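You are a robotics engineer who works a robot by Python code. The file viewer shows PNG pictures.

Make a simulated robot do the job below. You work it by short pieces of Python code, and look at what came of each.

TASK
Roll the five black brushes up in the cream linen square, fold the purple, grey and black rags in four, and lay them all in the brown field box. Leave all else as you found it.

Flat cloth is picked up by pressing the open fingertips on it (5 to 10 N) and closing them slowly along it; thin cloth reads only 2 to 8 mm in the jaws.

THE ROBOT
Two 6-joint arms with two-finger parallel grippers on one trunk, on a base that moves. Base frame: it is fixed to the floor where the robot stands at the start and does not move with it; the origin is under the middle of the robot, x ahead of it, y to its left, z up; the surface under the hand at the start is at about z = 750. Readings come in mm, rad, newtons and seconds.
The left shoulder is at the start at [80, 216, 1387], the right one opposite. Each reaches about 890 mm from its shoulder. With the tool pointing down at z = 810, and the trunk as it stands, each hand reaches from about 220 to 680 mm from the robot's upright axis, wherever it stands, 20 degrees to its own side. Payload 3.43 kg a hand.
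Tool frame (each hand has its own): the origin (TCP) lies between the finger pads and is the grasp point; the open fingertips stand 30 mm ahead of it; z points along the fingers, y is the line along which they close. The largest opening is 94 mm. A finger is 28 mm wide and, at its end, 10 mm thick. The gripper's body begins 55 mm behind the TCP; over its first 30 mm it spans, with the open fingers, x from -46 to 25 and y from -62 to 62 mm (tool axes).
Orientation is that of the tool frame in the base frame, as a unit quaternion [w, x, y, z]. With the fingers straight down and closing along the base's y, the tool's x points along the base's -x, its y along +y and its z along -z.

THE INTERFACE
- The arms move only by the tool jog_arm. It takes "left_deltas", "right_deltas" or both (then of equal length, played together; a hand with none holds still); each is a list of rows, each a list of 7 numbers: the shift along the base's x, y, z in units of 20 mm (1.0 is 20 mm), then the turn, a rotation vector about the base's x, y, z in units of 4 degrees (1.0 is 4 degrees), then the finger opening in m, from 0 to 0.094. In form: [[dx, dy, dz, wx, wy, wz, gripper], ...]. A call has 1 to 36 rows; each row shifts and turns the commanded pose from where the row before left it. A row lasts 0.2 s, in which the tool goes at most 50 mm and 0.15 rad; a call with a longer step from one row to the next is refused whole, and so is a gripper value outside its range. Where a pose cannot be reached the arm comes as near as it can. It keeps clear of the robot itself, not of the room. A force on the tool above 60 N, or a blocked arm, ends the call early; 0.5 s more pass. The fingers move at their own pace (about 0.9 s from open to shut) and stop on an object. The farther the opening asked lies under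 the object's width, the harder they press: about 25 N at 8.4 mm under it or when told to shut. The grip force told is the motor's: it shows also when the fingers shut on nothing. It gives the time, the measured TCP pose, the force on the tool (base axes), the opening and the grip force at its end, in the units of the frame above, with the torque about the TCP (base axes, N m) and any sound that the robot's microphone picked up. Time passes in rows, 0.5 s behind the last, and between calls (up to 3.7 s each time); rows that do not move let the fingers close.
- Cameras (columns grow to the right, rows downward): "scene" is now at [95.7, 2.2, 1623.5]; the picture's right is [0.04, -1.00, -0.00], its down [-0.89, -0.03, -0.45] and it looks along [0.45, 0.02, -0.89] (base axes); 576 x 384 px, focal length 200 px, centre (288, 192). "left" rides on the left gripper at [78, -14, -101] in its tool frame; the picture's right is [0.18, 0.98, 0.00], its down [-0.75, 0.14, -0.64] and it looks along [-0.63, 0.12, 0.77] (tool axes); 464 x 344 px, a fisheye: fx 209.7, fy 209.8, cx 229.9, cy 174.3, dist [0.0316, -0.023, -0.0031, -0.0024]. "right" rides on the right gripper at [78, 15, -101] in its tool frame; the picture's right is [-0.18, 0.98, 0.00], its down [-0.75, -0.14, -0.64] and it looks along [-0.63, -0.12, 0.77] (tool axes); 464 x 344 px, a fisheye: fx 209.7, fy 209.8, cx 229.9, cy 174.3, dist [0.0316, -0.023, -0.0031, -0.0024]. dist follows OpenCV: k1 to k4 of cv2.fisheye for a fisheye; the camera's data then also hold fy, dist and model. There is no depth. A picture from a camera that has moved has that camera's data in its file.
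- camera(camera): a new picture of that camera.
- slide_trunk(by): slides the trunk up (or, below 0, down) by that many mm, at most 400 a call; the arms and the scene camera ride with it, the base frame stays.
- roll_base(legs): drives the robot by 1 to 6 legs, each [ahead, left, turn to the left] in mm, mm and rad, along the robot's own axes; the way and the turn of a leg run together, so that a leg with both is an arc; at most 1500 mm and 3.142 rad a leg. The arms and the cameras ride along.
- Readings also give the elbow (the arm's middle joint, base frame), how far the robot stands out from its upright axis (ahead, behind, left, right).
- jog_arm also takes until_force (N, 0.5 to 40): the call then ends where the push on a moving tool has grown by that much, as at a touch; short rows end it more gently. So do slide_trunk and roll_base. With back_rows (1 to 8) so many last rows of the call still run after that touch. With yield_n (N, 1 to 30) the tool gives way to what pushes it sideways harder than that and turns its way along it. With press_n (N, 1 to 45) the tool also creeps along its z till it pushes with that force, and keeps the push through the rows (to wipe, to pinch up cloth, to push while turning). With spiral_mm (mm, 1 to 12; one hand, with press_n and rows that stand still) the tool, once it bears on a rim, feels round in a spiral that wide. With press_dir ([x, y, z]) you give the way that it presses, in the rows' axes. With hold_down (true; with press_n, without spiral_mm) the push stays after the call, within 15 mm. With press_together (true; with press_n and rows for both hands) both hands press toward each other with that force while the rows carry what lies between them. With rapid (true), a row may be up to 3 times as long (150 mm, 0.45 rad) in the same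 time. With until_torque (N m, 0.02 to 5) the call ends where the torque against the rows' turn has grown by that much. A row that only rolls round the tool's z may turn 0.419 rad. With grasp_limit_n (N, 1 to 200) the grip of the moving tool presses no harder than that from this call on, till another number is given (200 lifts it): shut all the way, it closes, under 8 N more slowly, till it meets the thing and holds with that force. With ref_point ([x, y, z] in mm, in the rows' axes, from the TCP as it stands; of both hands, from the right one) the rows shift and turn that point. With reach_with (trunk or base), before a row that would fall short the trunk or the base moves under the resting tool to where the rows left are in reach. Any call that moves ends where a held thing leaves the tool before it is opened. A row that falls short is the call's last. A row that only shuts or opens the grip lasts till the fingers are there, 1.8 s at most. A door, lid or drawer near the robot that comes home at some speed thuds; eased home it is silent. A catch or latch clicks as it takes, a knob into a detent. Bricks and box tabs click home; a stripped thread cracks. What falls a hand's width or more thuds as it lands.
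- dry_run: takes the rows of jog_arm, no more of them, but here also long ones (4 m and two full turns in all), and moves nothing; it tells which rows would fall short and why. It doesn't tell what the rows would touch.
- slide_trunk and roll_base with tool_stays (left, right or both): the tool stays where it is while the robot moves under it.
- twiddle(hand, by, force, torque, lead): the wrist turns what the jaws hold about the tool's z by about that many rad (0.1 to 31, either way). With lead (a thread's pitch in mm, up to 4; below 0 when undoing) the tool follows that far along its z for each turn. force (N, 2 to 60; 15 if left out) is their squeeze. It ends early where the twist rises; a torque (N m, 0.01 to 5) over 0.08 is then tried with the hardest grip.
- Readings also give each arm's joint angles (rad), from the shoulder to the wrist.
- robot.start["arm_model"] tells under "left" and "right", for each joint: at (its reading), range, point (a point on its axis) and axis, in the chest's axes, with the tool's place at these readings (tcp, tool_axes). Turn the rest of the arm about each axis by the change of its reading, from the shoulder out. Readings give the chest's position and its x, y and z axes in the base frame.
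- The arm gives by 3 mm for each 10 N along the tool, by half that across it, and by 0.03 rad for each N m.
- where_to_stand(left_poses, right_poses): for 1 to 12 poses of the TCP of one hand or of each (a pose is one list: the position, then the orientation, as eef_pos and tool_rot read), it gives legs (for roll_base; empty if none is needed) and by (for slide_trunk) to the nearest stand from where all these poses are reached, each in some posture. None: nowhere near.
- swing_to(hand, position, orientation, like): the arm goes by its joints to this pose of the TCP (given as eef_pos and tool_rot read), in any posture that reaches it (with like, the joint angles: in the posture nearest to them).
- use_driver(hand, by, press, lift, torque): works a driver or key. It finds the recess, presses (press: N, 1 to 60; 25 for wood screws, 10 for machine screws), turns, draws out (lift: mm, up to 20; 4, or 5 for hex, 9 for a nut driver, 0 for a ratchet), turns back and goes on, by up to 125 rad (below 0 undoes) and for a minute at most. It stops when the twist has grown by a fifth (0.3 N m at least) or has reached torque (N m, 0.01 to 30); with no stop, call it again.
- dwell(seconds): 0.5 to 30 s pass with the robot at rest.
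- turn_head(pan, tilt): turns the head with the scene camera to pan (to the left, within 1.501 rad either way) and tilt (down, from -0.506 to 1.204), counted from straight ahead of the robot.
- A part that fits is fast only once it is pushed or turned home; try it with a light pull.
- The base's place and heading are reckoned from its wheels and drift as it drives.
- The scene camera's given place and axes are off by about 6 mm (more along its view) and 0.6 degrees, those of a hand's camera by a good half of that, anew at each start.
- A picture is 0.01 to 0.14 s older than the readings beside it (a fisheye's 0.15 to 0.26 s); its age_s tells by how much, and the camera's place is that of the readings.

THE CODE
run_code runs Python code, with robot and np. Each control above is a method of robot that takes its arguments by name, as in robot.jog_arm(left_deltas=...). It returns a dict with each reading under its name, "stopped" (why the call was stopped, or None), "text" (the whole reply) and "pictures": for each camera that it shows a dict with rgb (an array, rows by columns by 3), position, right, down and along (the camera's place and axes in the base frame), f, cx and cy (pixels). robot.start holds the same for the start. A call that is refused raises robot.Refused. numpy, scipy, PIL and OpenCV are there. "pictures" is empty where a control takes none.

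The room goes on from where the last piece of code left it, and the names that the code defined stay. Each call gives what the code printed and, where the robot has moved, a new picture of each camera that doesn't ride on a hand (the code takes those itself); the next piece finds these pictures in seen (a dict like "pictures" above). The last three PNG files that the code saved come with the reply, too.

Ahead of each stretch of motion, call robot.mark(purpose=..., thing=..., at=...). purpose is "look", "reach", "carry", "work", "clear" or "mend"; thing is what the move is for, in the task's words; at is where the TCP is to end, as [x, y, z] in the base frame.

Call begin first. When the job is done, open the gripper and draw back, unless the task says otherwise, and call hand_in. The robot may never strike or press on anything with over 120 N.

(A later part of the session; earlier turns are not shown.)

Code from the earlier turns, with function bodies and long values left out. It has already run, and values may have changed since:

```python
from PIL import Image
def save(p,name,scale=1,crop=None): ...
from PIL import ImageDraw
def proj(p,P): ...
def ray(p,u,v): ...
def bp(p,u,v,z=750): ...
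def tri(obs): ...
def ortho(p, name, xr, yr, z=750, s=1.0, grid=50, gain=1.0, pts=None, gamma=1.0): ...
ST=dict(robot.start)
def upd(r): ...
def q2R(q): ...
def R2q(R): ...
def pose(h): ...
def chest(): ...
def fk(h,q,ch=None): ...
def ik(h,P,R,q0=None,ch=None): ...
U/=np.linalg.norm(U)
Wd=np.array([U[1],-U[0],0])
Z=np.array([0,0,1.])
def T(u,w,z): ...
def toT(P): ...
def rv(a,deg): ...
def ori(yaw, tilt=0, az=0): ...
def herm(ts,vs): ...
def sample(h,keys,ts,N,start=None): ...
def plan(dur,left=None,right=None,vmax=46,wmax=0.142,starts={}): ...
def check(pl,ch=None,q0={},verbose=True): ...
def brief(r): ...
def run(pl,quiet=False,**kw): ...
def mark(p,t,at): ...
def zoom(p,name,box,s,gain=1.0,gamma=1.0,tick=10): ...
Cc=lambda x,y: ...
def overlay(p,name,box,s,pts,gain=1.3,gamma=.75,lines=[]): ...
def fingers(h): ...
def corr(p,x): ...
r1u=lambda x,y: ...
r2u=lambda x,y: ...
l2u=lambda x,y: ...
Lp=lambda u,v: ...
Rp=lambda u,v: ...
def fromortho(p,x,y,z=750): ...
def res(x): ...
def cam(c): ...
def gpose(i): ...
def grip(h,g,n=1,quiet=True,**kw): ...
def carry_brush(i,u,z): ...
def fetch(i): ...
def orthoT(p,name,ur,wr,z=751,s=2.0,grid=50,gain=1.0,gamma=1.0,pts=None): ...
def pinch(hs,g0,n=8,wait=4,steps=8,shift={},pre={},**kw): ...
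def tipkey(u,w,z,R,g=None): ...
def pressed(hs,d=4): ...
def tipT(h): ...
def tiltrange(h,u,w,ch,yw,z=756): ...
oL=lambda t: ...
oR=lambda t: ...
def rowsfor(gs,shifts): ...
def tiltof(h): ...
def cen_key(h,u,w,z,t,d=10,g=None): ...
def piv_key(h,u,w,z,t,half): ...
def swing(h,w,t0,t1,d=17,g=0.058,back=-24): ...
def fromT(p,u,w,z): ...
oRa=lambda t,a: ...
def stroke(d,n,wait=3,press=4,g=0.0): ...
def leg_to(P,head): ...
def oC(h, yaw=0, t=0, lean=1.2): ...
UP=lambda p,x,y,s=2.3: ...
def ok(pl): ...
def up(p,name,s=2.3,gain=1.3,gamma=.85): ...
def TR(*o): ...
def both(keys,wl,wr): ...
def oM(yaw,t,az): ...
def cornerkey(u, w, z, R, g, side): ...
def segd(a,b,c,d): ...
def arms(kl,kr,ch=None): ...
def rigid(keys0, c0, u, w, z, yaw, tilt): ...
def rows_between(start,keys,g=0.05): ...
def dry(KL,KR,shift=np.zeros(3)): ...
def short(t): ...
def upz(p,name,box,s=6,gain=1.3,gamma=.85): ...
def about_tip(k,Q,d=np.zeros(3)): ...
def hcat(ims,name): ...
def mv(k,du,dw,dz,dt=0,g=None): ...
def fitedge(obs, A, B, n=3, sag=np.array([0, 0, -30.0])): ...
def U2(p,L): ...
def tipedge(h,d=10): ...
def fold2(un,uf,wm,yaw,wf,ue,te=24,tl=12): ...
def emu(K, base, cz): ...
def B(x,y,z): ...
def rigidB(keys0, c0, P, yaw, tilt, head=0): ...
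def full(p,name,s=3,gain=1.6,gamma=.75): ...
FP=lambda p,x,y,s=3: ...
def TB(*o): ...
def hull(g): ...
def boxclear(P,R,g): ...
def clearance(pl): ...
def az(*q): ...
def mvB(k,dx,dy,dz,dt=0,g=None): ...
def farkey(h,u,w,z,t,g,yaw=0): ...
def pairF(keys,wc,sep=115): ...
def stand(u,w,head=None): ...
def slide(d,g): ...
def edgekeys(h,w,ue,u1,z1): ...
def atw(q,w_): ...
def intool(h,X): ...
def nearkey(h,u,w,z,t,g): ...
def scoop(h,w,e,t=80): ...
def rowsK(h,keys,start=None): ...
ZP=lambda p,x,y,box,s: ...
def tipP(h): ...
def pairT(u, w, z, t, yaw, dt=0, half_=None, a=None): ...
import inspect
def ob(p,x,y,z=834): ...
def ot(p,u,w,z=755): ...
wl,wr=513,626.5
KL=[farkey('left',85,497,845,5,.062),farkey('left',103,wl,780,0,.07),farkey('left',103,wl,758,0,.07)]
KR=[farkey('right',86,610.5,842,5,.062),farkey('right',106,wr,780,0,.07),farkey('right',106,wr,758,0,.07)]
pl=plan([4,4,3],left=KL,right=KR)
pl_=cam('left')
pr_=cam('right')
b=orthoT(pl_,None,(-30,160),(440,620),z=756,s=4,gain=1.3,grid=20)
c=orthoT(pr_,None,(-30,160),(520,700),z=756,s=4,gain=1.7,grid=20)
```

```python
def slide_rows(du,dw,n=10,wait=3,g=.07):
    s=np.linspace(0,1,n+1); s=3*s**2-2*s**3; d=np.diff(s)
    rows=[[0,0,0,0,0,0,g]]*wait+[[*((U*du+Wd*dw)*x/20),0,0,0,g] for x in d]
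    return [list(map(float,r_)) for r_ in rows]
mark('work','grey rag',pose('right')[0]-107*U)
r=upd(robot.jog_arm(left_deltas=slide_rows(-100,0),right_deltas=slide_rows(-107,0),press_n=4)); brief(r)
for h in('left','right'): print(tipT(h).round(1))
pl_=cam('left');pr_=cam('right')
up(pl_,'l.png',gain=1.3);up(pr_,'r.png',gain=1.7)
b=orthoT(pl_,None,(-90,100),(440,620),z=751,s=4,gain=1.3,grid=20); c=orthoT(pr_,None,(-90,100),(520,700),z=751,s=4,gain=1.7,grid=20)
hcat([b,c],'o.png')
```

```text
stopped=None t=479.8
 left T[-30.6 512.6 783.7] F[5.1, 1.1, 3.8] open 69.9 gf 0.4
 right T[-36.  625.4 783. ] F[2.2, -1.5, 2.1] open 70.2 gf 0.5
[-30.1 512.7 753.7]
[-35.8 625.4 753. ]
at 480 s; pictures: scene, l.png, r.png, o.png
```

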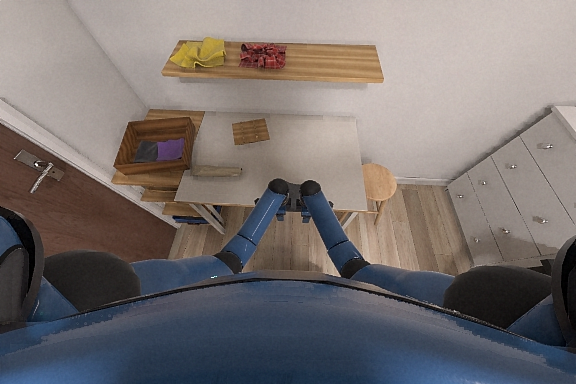

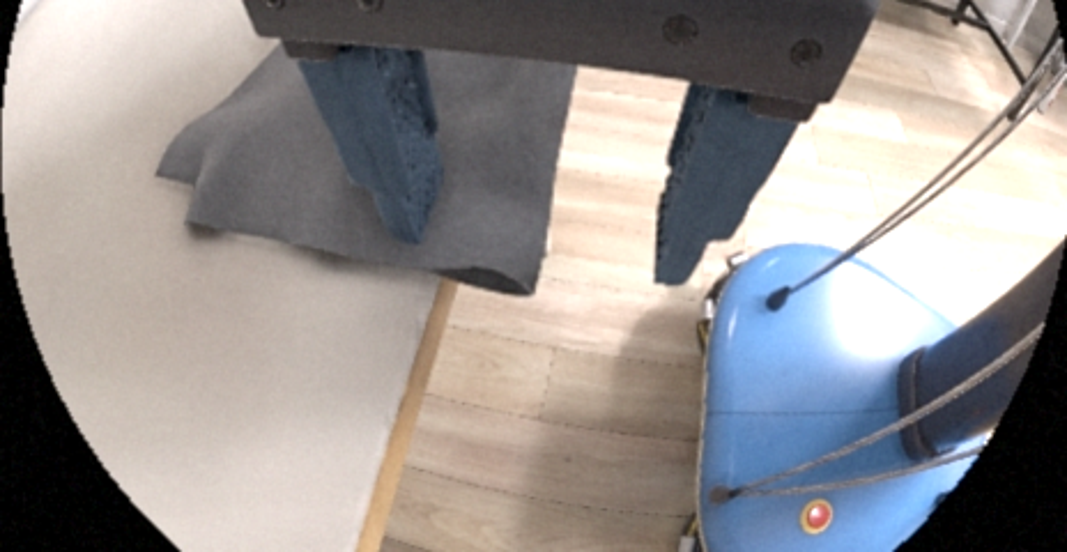

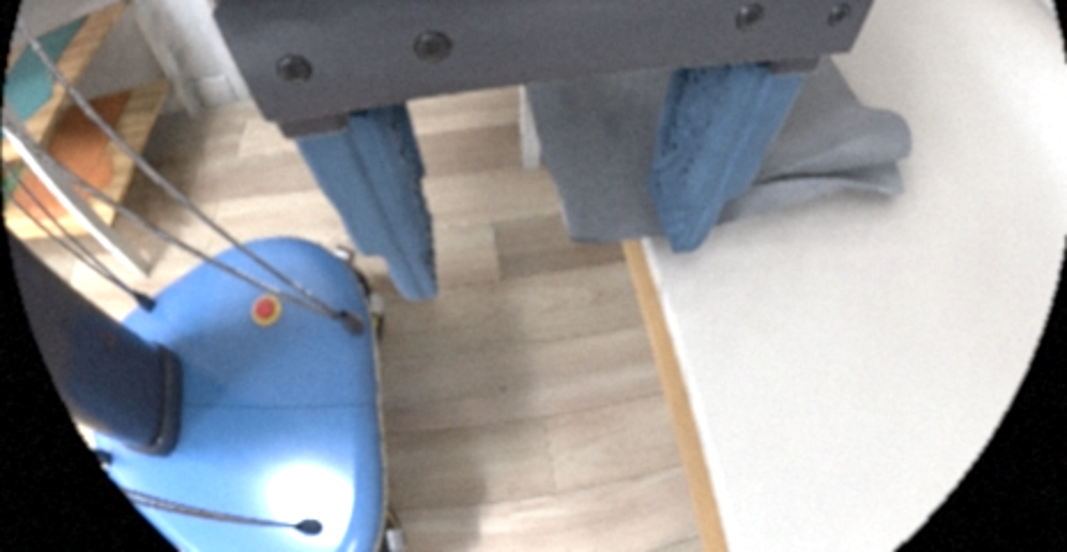

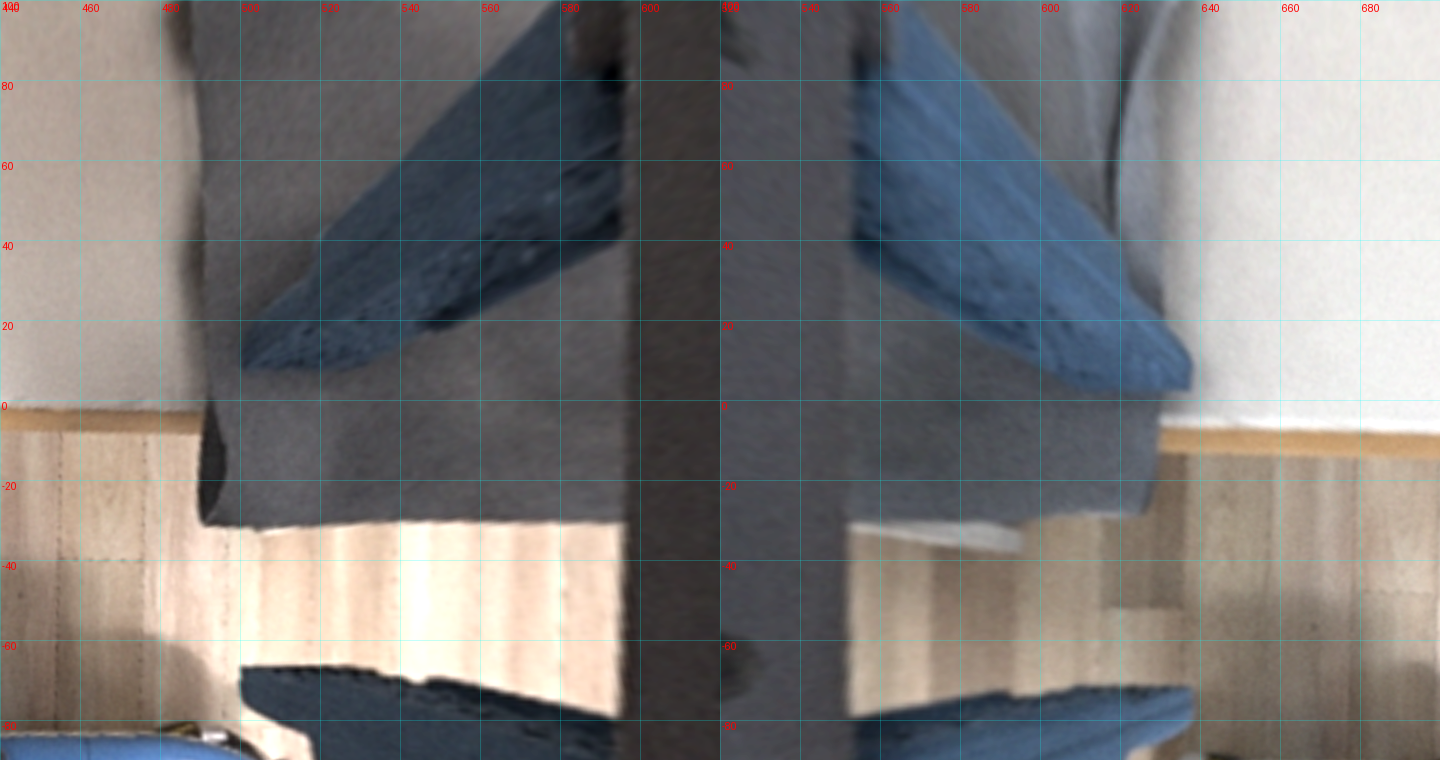

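```python
wl,wr=512.6,625.6
tk=[(20,3,-2.5,.4,.068),(45,1.5,-3.5,.7,.06),(66,1,-4,.9,.052),(82,1,-4,1.0,.045)]
KL=[farkey('left',ul,wl,753.7+dz,t,g) for t,ul,ur,dz,g in tk]; KR=[farkey('right',ur,wr,753.0+dz,t,g) for t,ul,ur,dz,g in tk]
pl=plan([4,4,3.5,3.5],left=KL,right=KR); check(pl); ok(pl)
mark('reach','grey rag',KR[-1][0])
r=run(pl)
def fartip(h):
    P,R=pose(h); c=R[:,1]*np.sign(R[:,1]@(U+Z)); g=ST[h+'_opening']
    return toT(P+30*R[:,2]+c*g/2).round(1),toT(P+30*R[:,2]-c*g/2).round(1)
for h in('left','right'): print(h,fartip(h))
pl_=cam('left');pr_=cam('right')
up(pl_,'l.png',gain=1.3);up(pr_,'r.png',gain=1.7)
```

```text
left rows 15 ikerr 0.0 shelf 378 elbow z 1034 maxdq 0.28 q5min 0.64 qend [-0.8   0.09  0.    0.56 -2.15 -1.02  1.03]
right rows 15 ikerr 0.0 shelf 382 elbow z 1034 maxdq 0.29 q5min 0.61 qend [-0.77  0.04  0.    0.62 -2.17 -0.99  1.03]
every row is in reach
stopped=None t=483.3
 left T[-37.3 511.1 733.3] F[-6.5, 1.4, 2.6] open 45.3 gf 0.1
 right T[-38.7 625.9 733.7] F[-3.0, -0.1, 1.6] open 44.4 gf 0.0
left (array([ -4.3, 511. , 751.2]), array([-11. , 511.1, 706.4]))
right (array([ -5.8, 625.7, 751.3]), array([-12.3, 625.7, 707.4]))
at 483 s; pictures: scene, l.png, r.png
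```

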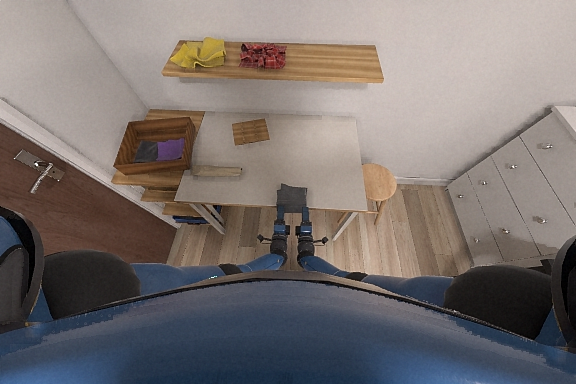

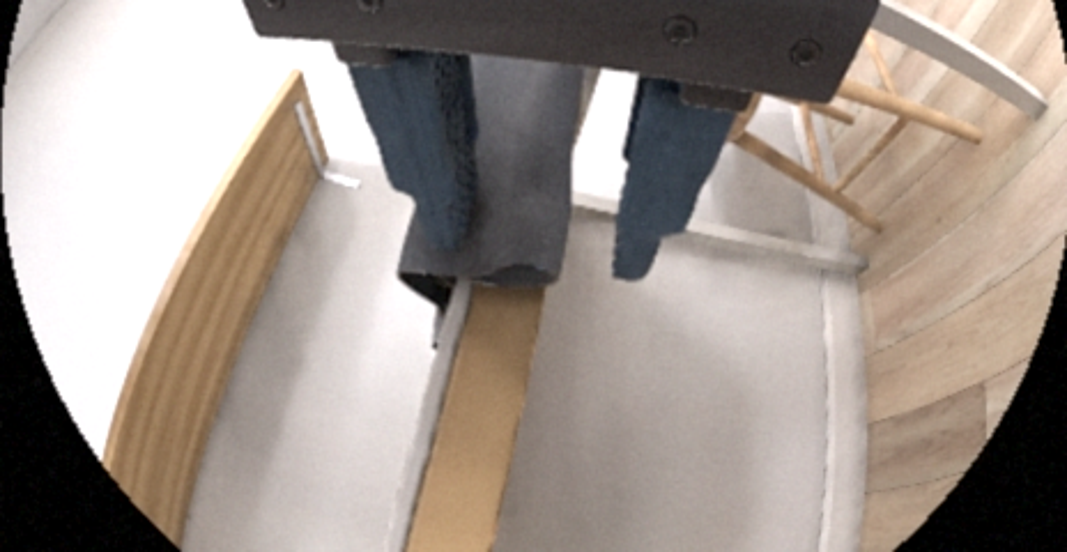

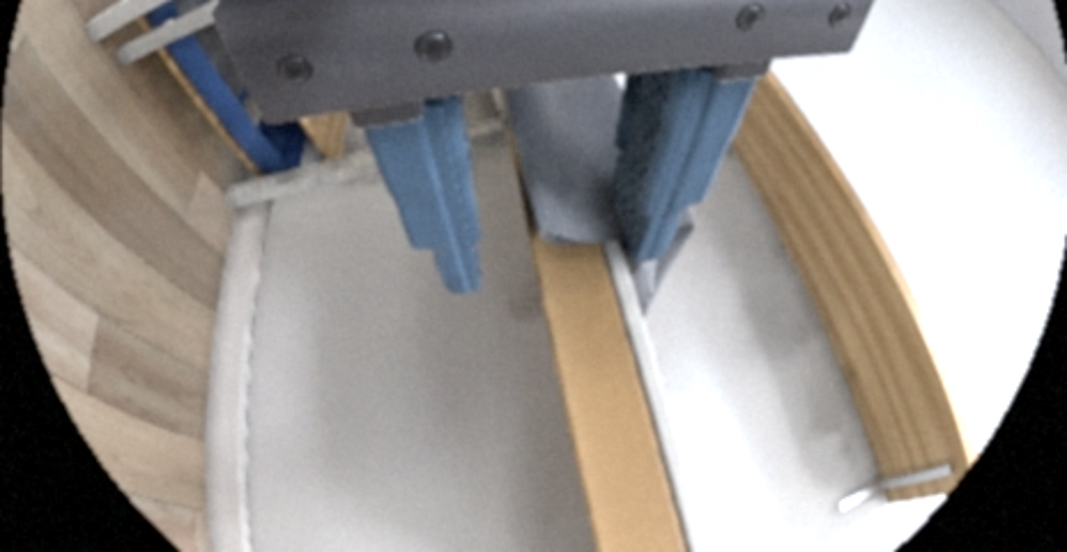

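```python
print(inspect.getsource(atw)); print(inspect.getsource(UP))
upz(pl_,'l.png',(160,60,300,160),s=8,gain=1.7)
upz(pr_,'r.png',(180,50,320,150),s=8,gain=1.9)
ps=cam('scene'); zoom(ps,'z.png',(260,170,330,240),12,gain=1.5)
for nm,(x,y) in dict(apex=(557,277),apex2=(545,285),loop0=(475,276),crest=(400,272),under=(440,305)).items(): print(nm,atw(*UP(pl_,x,y),491))
for nm,(x,y) in dict(apex=(537,232),edge=(605,243)).items(): print(nm,atw(*UP(pr_,x,y),630))
```

```text
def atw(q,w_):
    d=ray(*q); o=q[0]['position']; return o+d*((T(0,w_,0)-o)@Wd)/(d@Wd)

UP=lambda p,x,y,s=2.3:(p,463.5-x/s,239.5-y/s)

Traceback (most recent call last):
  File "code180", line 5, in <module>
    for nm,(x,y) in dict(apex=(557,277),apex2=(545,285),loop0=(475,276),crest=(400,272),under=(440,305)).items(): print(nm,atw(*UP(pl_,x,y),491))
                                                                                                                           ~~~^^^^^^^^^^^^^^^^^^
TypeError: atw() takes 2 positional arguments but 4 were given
at 483 s; pictures: l.png, r.png, z.png
```

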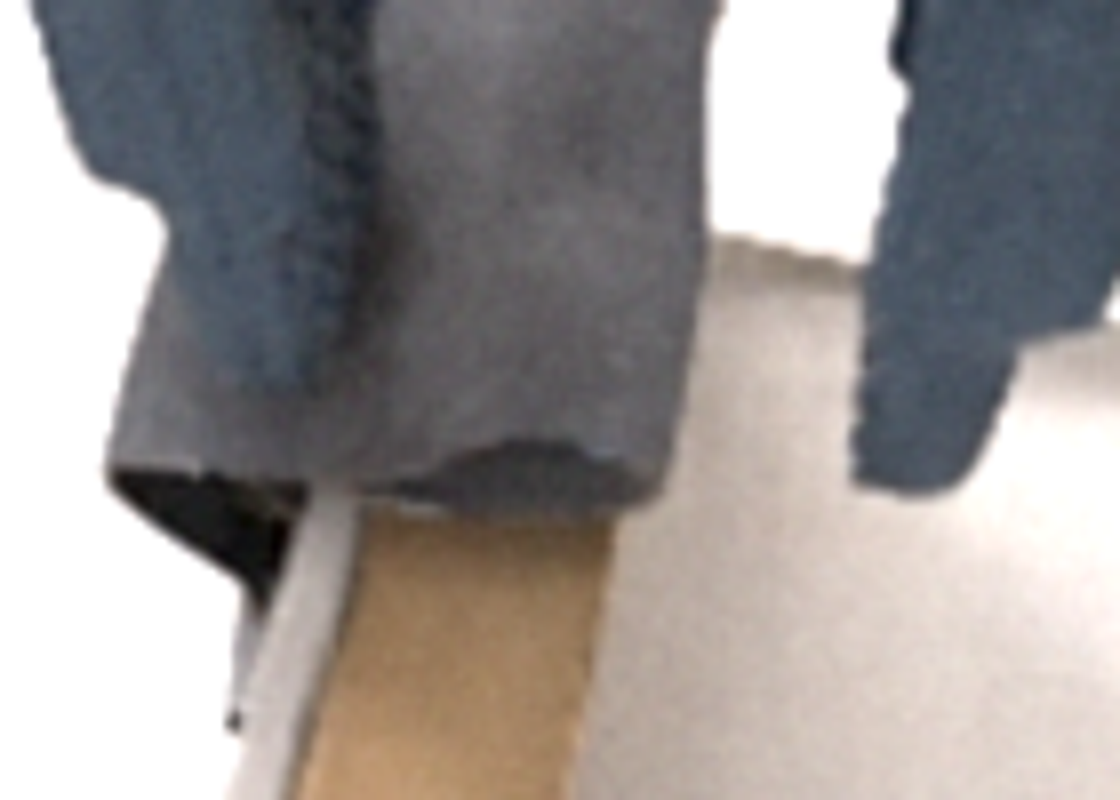

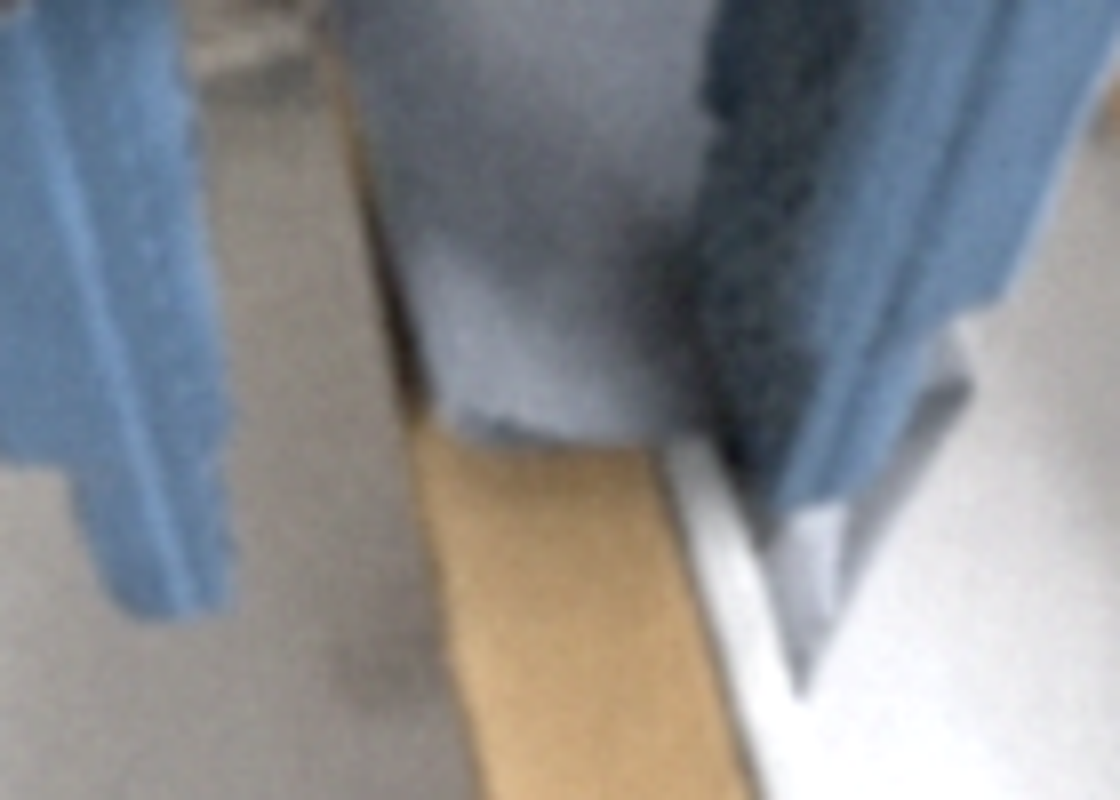

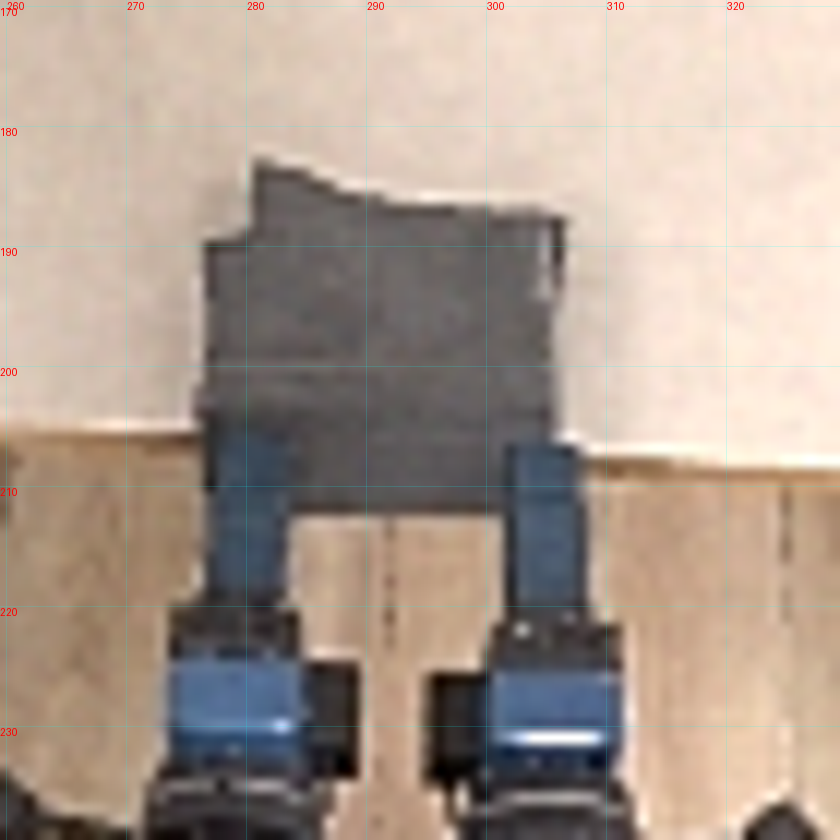

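```python
def Z8(p,x,y,box,s=8): return (p,463.5-(box[0]+x/s),239.5-(box[1]+y/s))
bl=(160,60);br=(180,50)
for w_ in (489,492):
  for nm,(x,y) in dict(apex=(660,492),looptop=(540,440),loopbot=(540,520),neck=(400,492),crest=(108,470)).items(): print(w_,nm,toT(atw(Z8(pl_,x,y,bl),w_)).round(1))
for w_ in (629,632):
  for nm,(x,y) in dict(apex=(440,425),mid=(550,447),edge=(665,435)).items(): print(w_,nm,toT(atw(Z8(pr_,x,y,br),w_)).round(1))
# project the table's edges for comparison
for p,ws,e,box,nm in((pl_,np.linspace(440,500,7),-2.5,(160,60,300,160),'l.png'),(pr_,np.linspace(620,690,8),-6.5,(180,50,320,150),'r.png')):
    upz(p,nm,box,s=8,gain=1.7); im=Image.open(nm); d=ImageDraw.Draw(im)
    for z in(750.5,745,740,735,730,725):
        for w_ in ws:
            uv=proj(p,T(e,w_,z)); x=(463.5-uv[0]-box[0])*8; y=(239.5-uv[1]-box[1])*8; d.ellipse([x-2,y-2,x+2,y+2],fill=(255,0,0))
    im.save(nm)
print(pl_['position'],toT(pl_['position']),toT(pr_['position']))
```

```text
489 apex [-20.9 489.  722.7]
489 looptop [-25.  489.  732.7]
489 loopbot [-10.2 489.  730.8]
489 neck [ -8.8 489.  742.6]
489 crest [  4.1 489.  769.5]
492 apex [-14.5 492.  721.9]
492 looptop [-18.8 492.  732.5]
492 loopbot [ -3.2 492.  730.5]
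492 neck [ -1.8 492.  743. ]
492 crest [ 11.9 492.  771.4]
629 apex [-15.8 629.  726.6]
629 mid [ -7.2 629.  735.4]
629 edge [ -4.  629.  745.8]
632 apex [-21.1 632.  726.8]
632 mid [-12.9 632.  735.2]
632 edge [ -9.8 632.  745.2]
[  75.02128189 -329.71360025  736.11038342] [-139.2206359   433.67658345  736.11038342] [-139.63585293  699.12963719  730.70422713]
at 483 s; pictures: l.png, r.png
```

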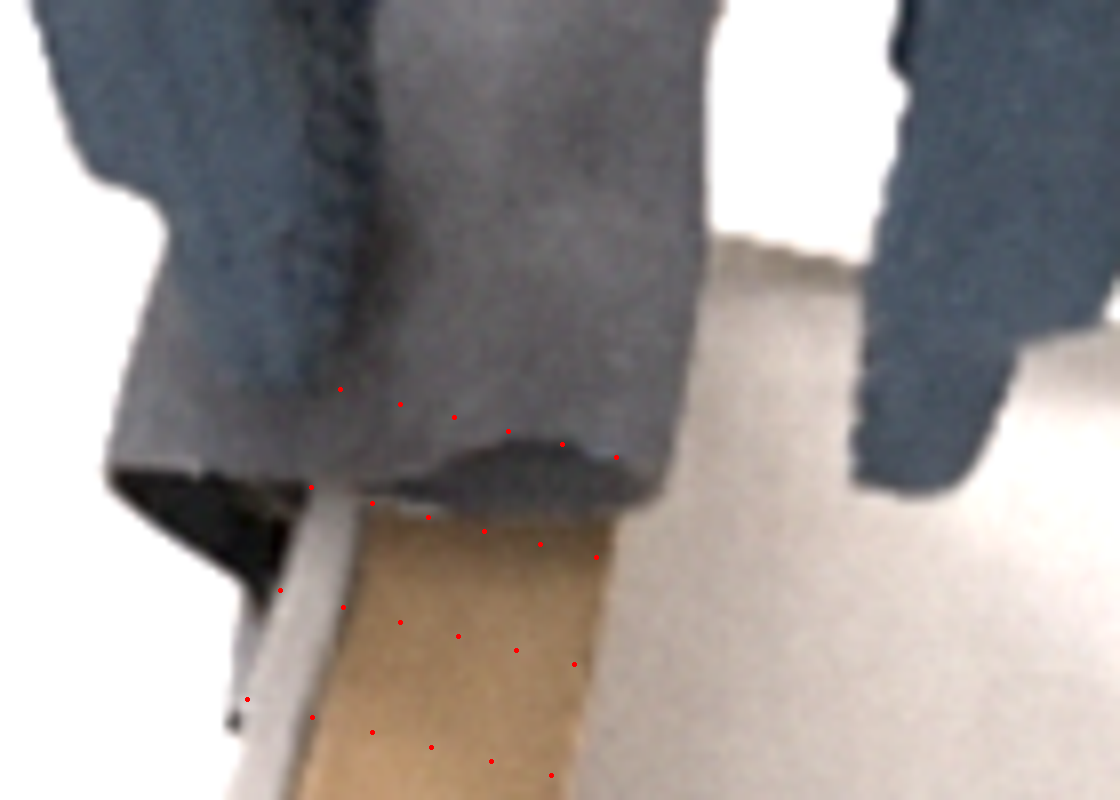

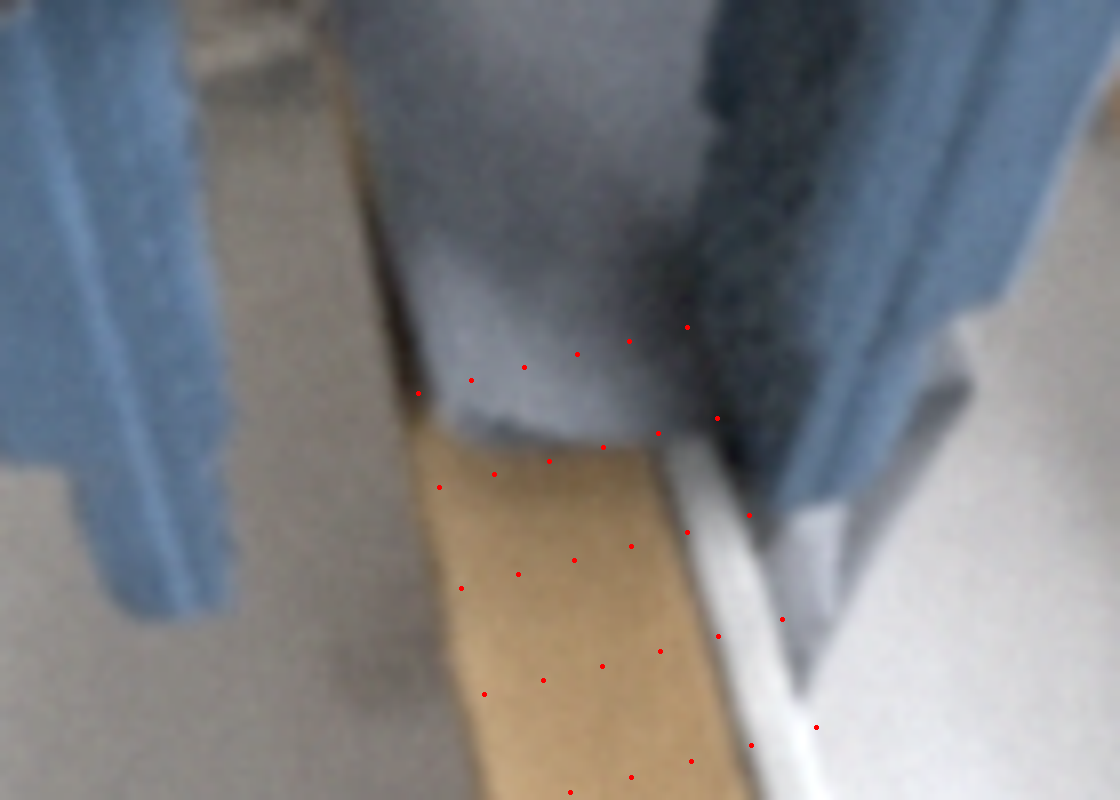

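```python
KL=[mv(pose('left'),-2.5,0,9,0,.045)]; KR=[mv(pose('right'),-1,0,9,0,.045)]
pl=plan([3],left=KL,right=KR); r=run(pl)
for h in('left','right'): print(h,fartip(h))
pl_=cam('left');pr_=cam('right')
upz(pl_,'l.png',(160,60,300,160),s=8,gain=1.7)
upz(pr_,'r.png',(180,50,320,150),s=8,gain=1.9)
ps=cam('scene'); zoom(ps,'z.png',(260,170,330,240),12,gain=1.5)
```

```text
stopped=None t=484.5
 left T[-35.9 511.7 741.8] F[0.8, -1.3, -1.2] open 45.3 gf 0.1
 right T[-38.3 626.3 742. ] F[0.2, -0.7, -1.1] open 44.4 gf 0.1
left (array([ -2.8, 511.6, 759.5]), array([ -9.8, 511.8, 714.8]))
right (array([ -5.3, 626.1, 759.4]), array([-12. , 626.2, 715.5]))
at 485 s; pictures: scene, l.png, r.png, z.png
```

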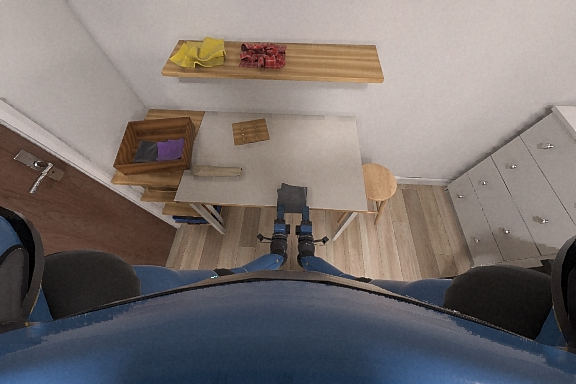

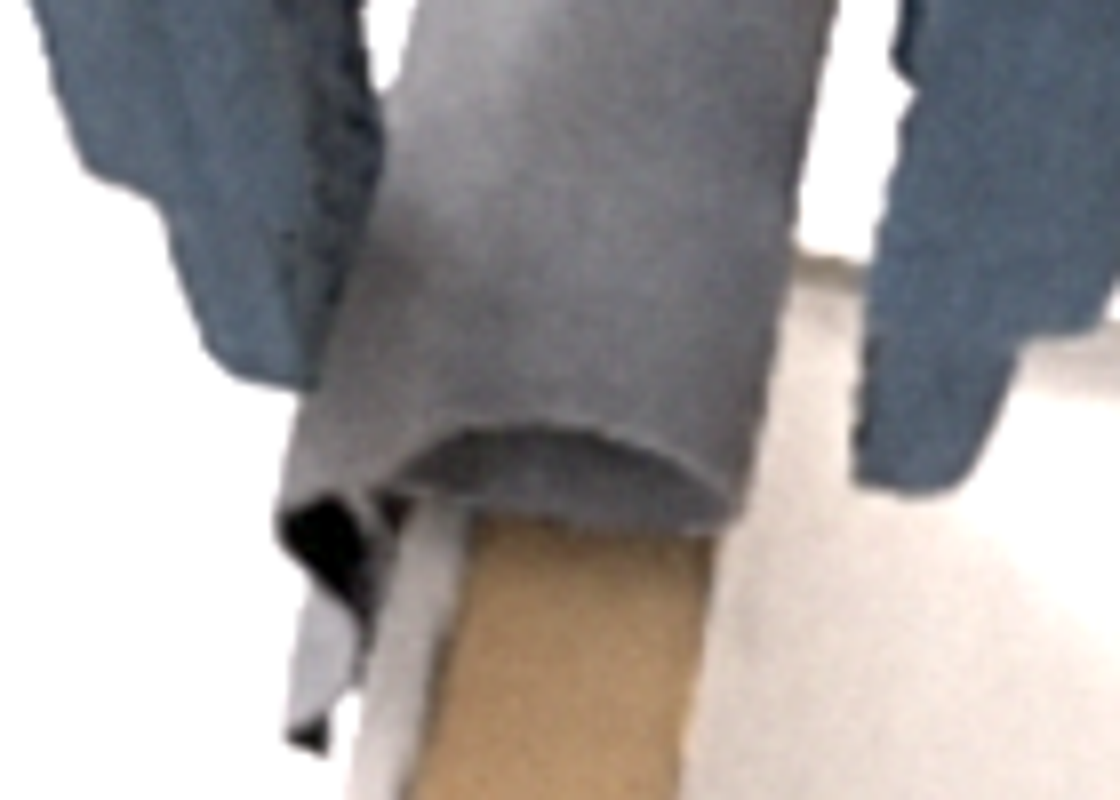

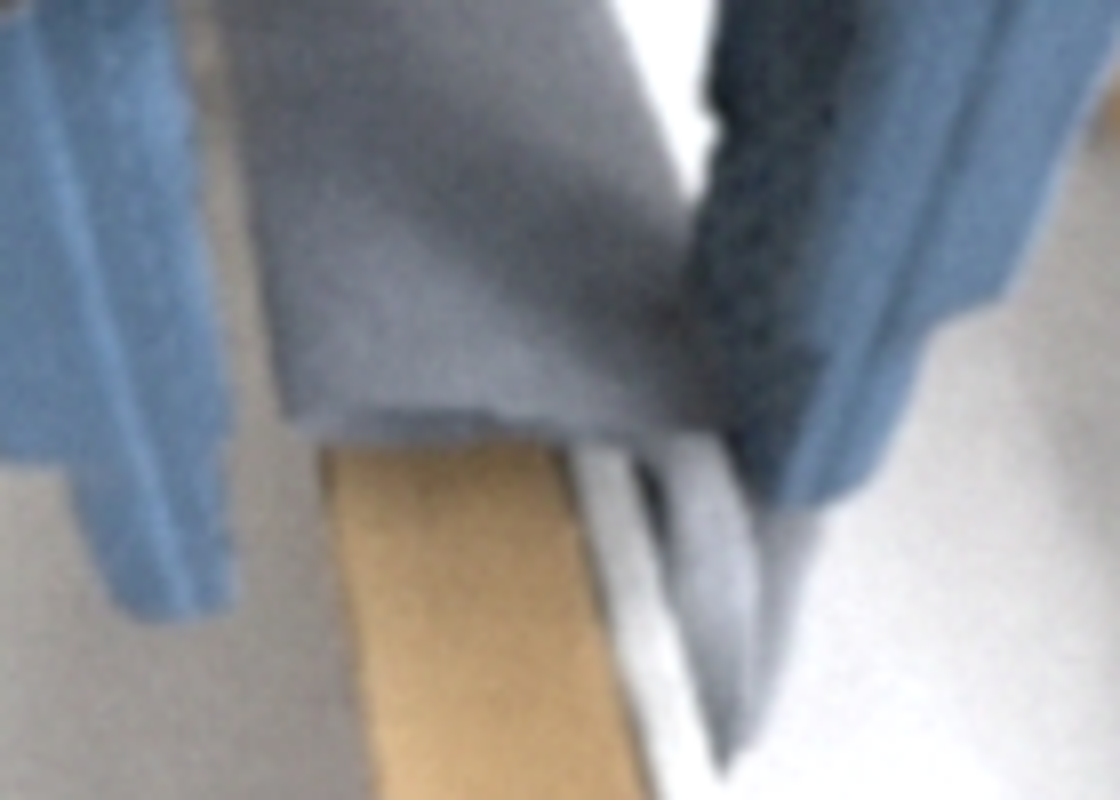

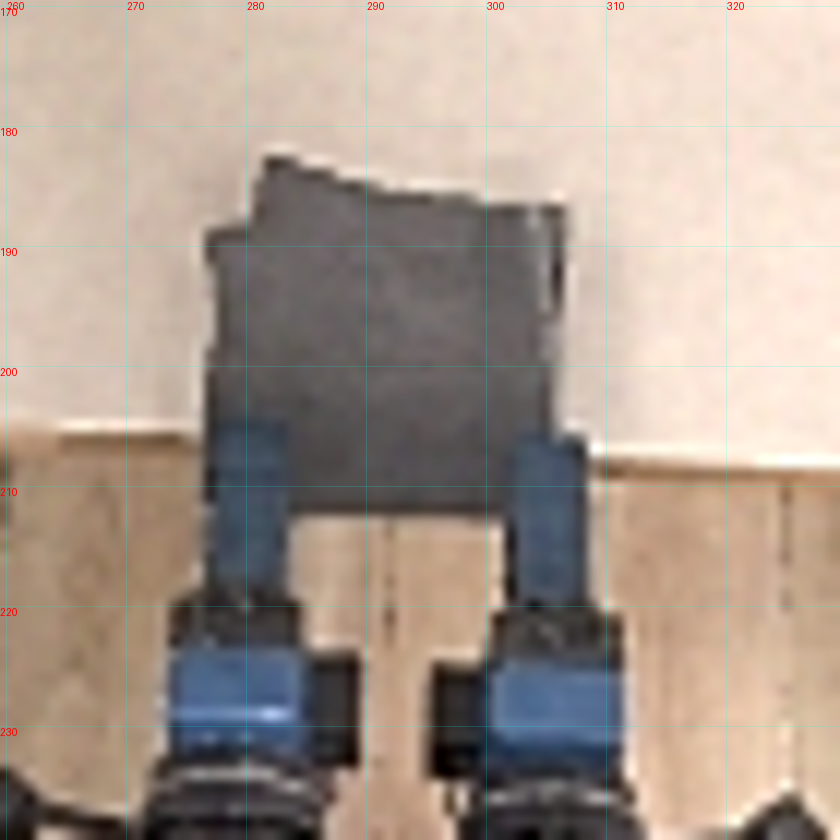

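```python
for w_ in (487,490):
  for nm,(x,y) in dict(apex=(742,520),looptop=(550,425),loopbot=(600,525),neck=(390,485),crest=(278,520)).items(): print(w_,nm,toT(atw(Z8(pl_,x,y,bl),w_)).round(1))
for w_ in (629,632):
  for nm,(x,y) in dict(apex=(290,422),mid=(420,447),edge=(580,435)).items(): print(w_,nm,toT(atw(Z8(pr_,x,y,br),w_)).round(1))
a=orthoT(ps,None,(-80,160),(440,700),z=725,s=3,gain=1.3,grid=20); b=orthoT(ps,None,(-80,160),(440,700),z=753,s=3,gain=1.3,grid=20); hcat([a,b],'o.png')
up(pl_,'l.png',gain=1.5);up(pr_,'r.png',gain=1.7)
print(toT(ps['position']))
```

```text
487 apex [-23.7 487.  724.9]
487 looptop [-31.8 487.  740.8]
487 loopbot [-16.8 487.  734.7]
487 neck [-14.4 487.  751.3]
487 crest [-6.000e-01  4.870e+02  7.605e+02]
490 apex [-17.2 490.  723.8]
490 looptop [-25.8 490.  740.6]
490 loopbot [ -9.9 490.  734.1]
490 neck [ -7.4 490.  751.7]
490 crest [  7.3 490.  761.4]
629 apex [-21.2 629.  722.9]
629 mid [-12.1 629.  732.4]
629 edge [ -7.2 629.  746.2]
632 apex [-26.3 632.  723.6]
632 mid [-17.5 632.  732.7]
632 edge [-12.8 632.  745.9]
[-376.4883489   564.44433404 1629.13150855]
at 485 s; pictures: o.png, l.png, r.png
```

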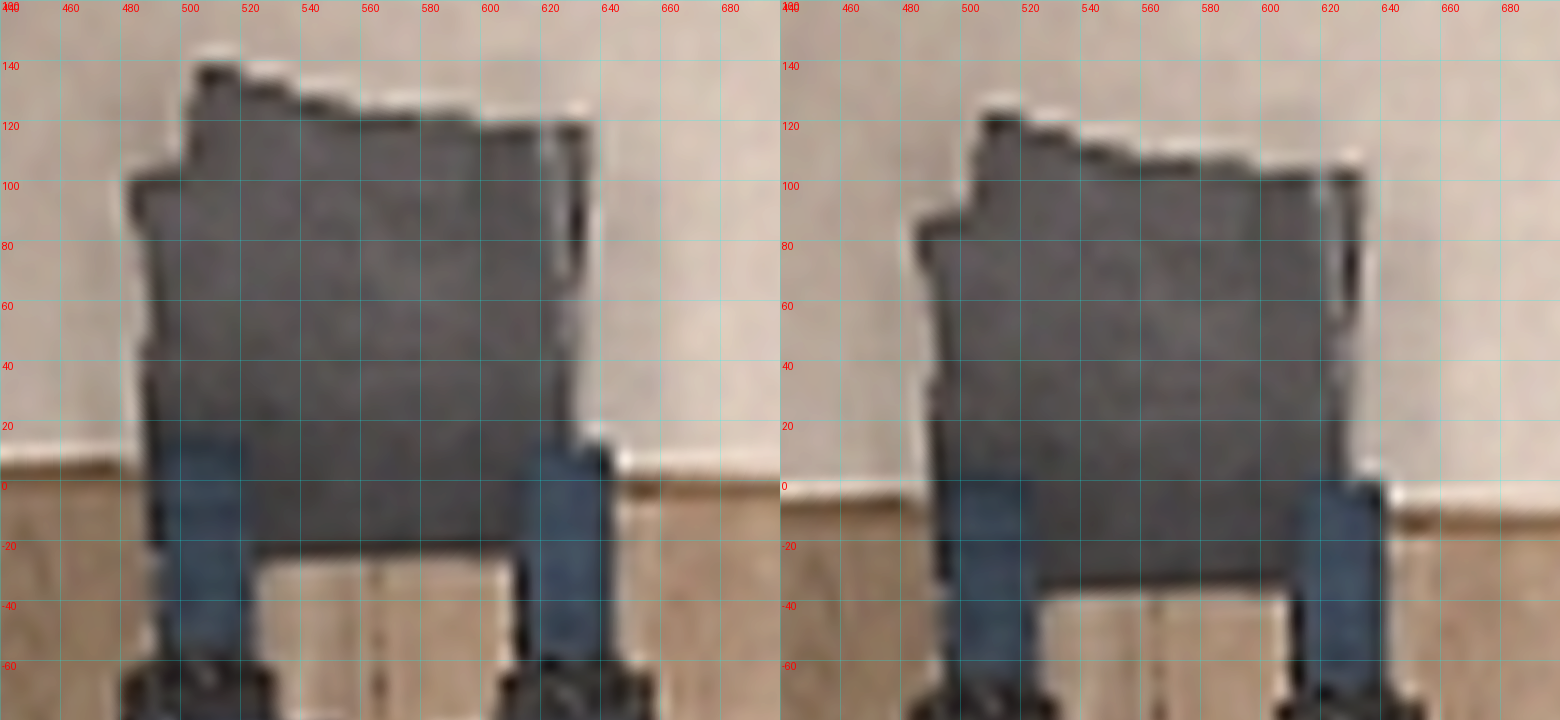

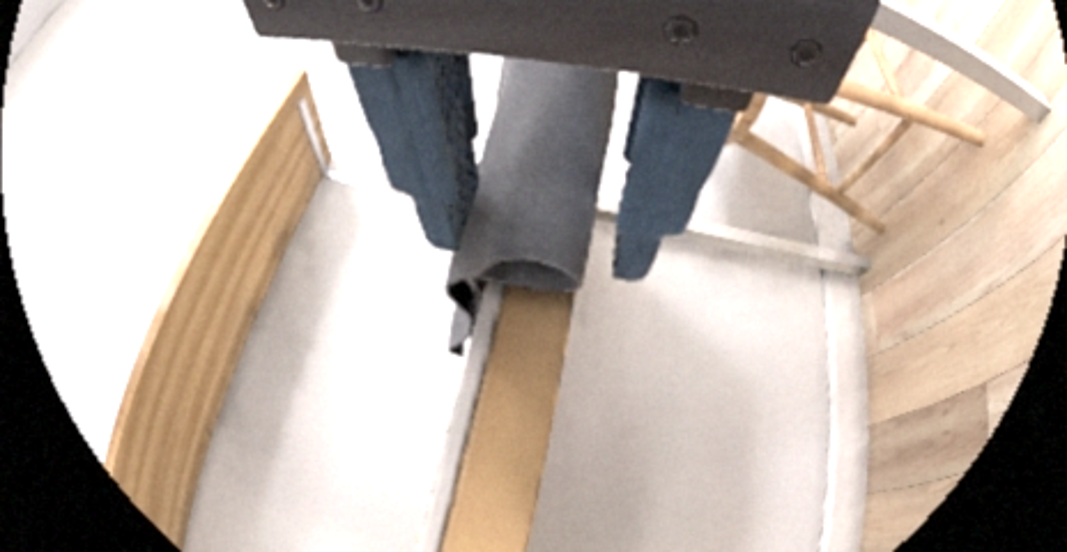

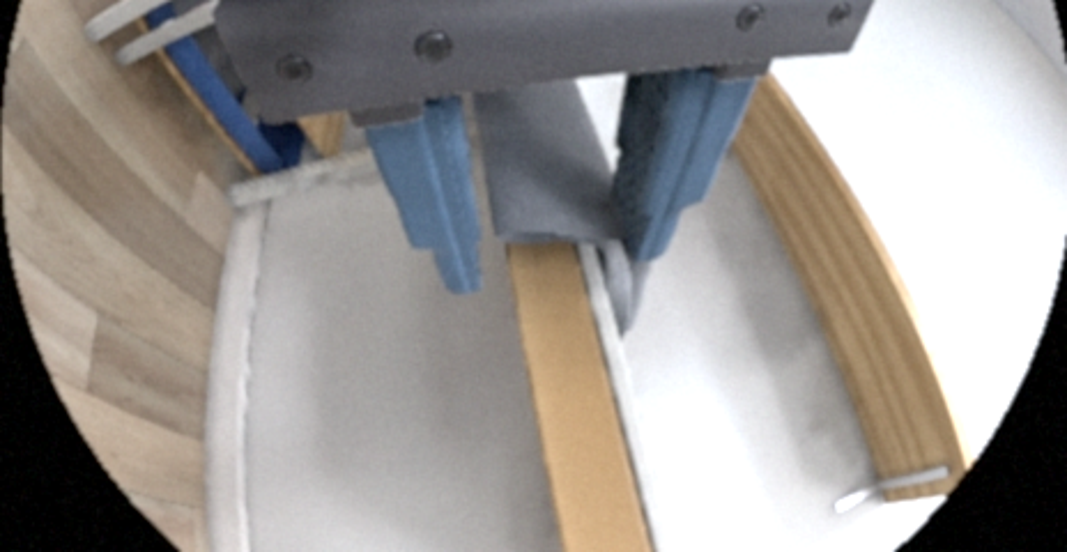

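```python
wl,wr=508,622
def nk(h,u,w,z,t,g,gc=None):
    k=nearkey(h,u,w,z,t,g); return (k[0],k[1],g if gc is None else gc)
KR=[nk('right',-8.5,wr+.5,718,82,.045),nk('right',-9.5,wr,722,82,.045),nk('right',-16.5,wr,731,82,.045),nk('right',-20.5,wr,740,82,.042),nk('right',-22,wr,748,82,.030),nk('right',-22,wr,750,82,.015),nk('right',-22,wr,751,82,.004,0.0),nk('right',-22,wr,751,82,.004,0.0)]
KL=[nk('left',-9,wl+.3,715,82,.05)]+[nk('left',-8,wl,715,82,.056)]*7
pl=plan([2,1,2,2,2,2,2,2],left=KL,right=KR); check(pl); ok(pl)
mark('reach','grey rag',KR[-1][0])
r=run(pl)
for h in('left','right'): print(h,fartip(h))
pl_=cam('left');pr_=cam('right')
upz(pl_,'l.png',(160,60,300,160),s=8,gain=1.7)
upz(pr_,'r.png',(180,50,320,150),s=8,gain=1.9)
ps=cam('scene'); orthoT(ps,'o.png',(-80,160),(440,700),z=753,s=3,gain=1.3,grid=20)
```

```text
left rows 15 ikerr 0.0 shelf 650 elbow z 1036 maxdq 0.03 q5min 0.97 qend [-0.8   0.01  0.    0.72 -2.11 -0.97  0.95]
right rows 15 ikerr 0.0 shelf 653 elbow z 1034 maxdq 0.05 q5min 0.93 qend [-0.83 -0.08  0.    0.88 -2.04 -0.96  0.87]
every row is in reach
stopped=None t=487.7
 left T[-33.6 507.7 747.5] F[0.3, -0.7, 0.2] open 56.4 gf 0.1
 right T[-51.1 622.1 757.1] F[-1.2, -1.0, 0.8] open 5.3 gf 3.1
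left (array([-1.000e-01,  5.079e+02,  7.713e+02]), array([ -7.8, 507.6, 715.4]))
right (array([-21. , 622.2, 755.7]), array([-21.7, 622.2, 750.4]))
at 488 s; pictures: scene, l.png, r.png, o.png
```

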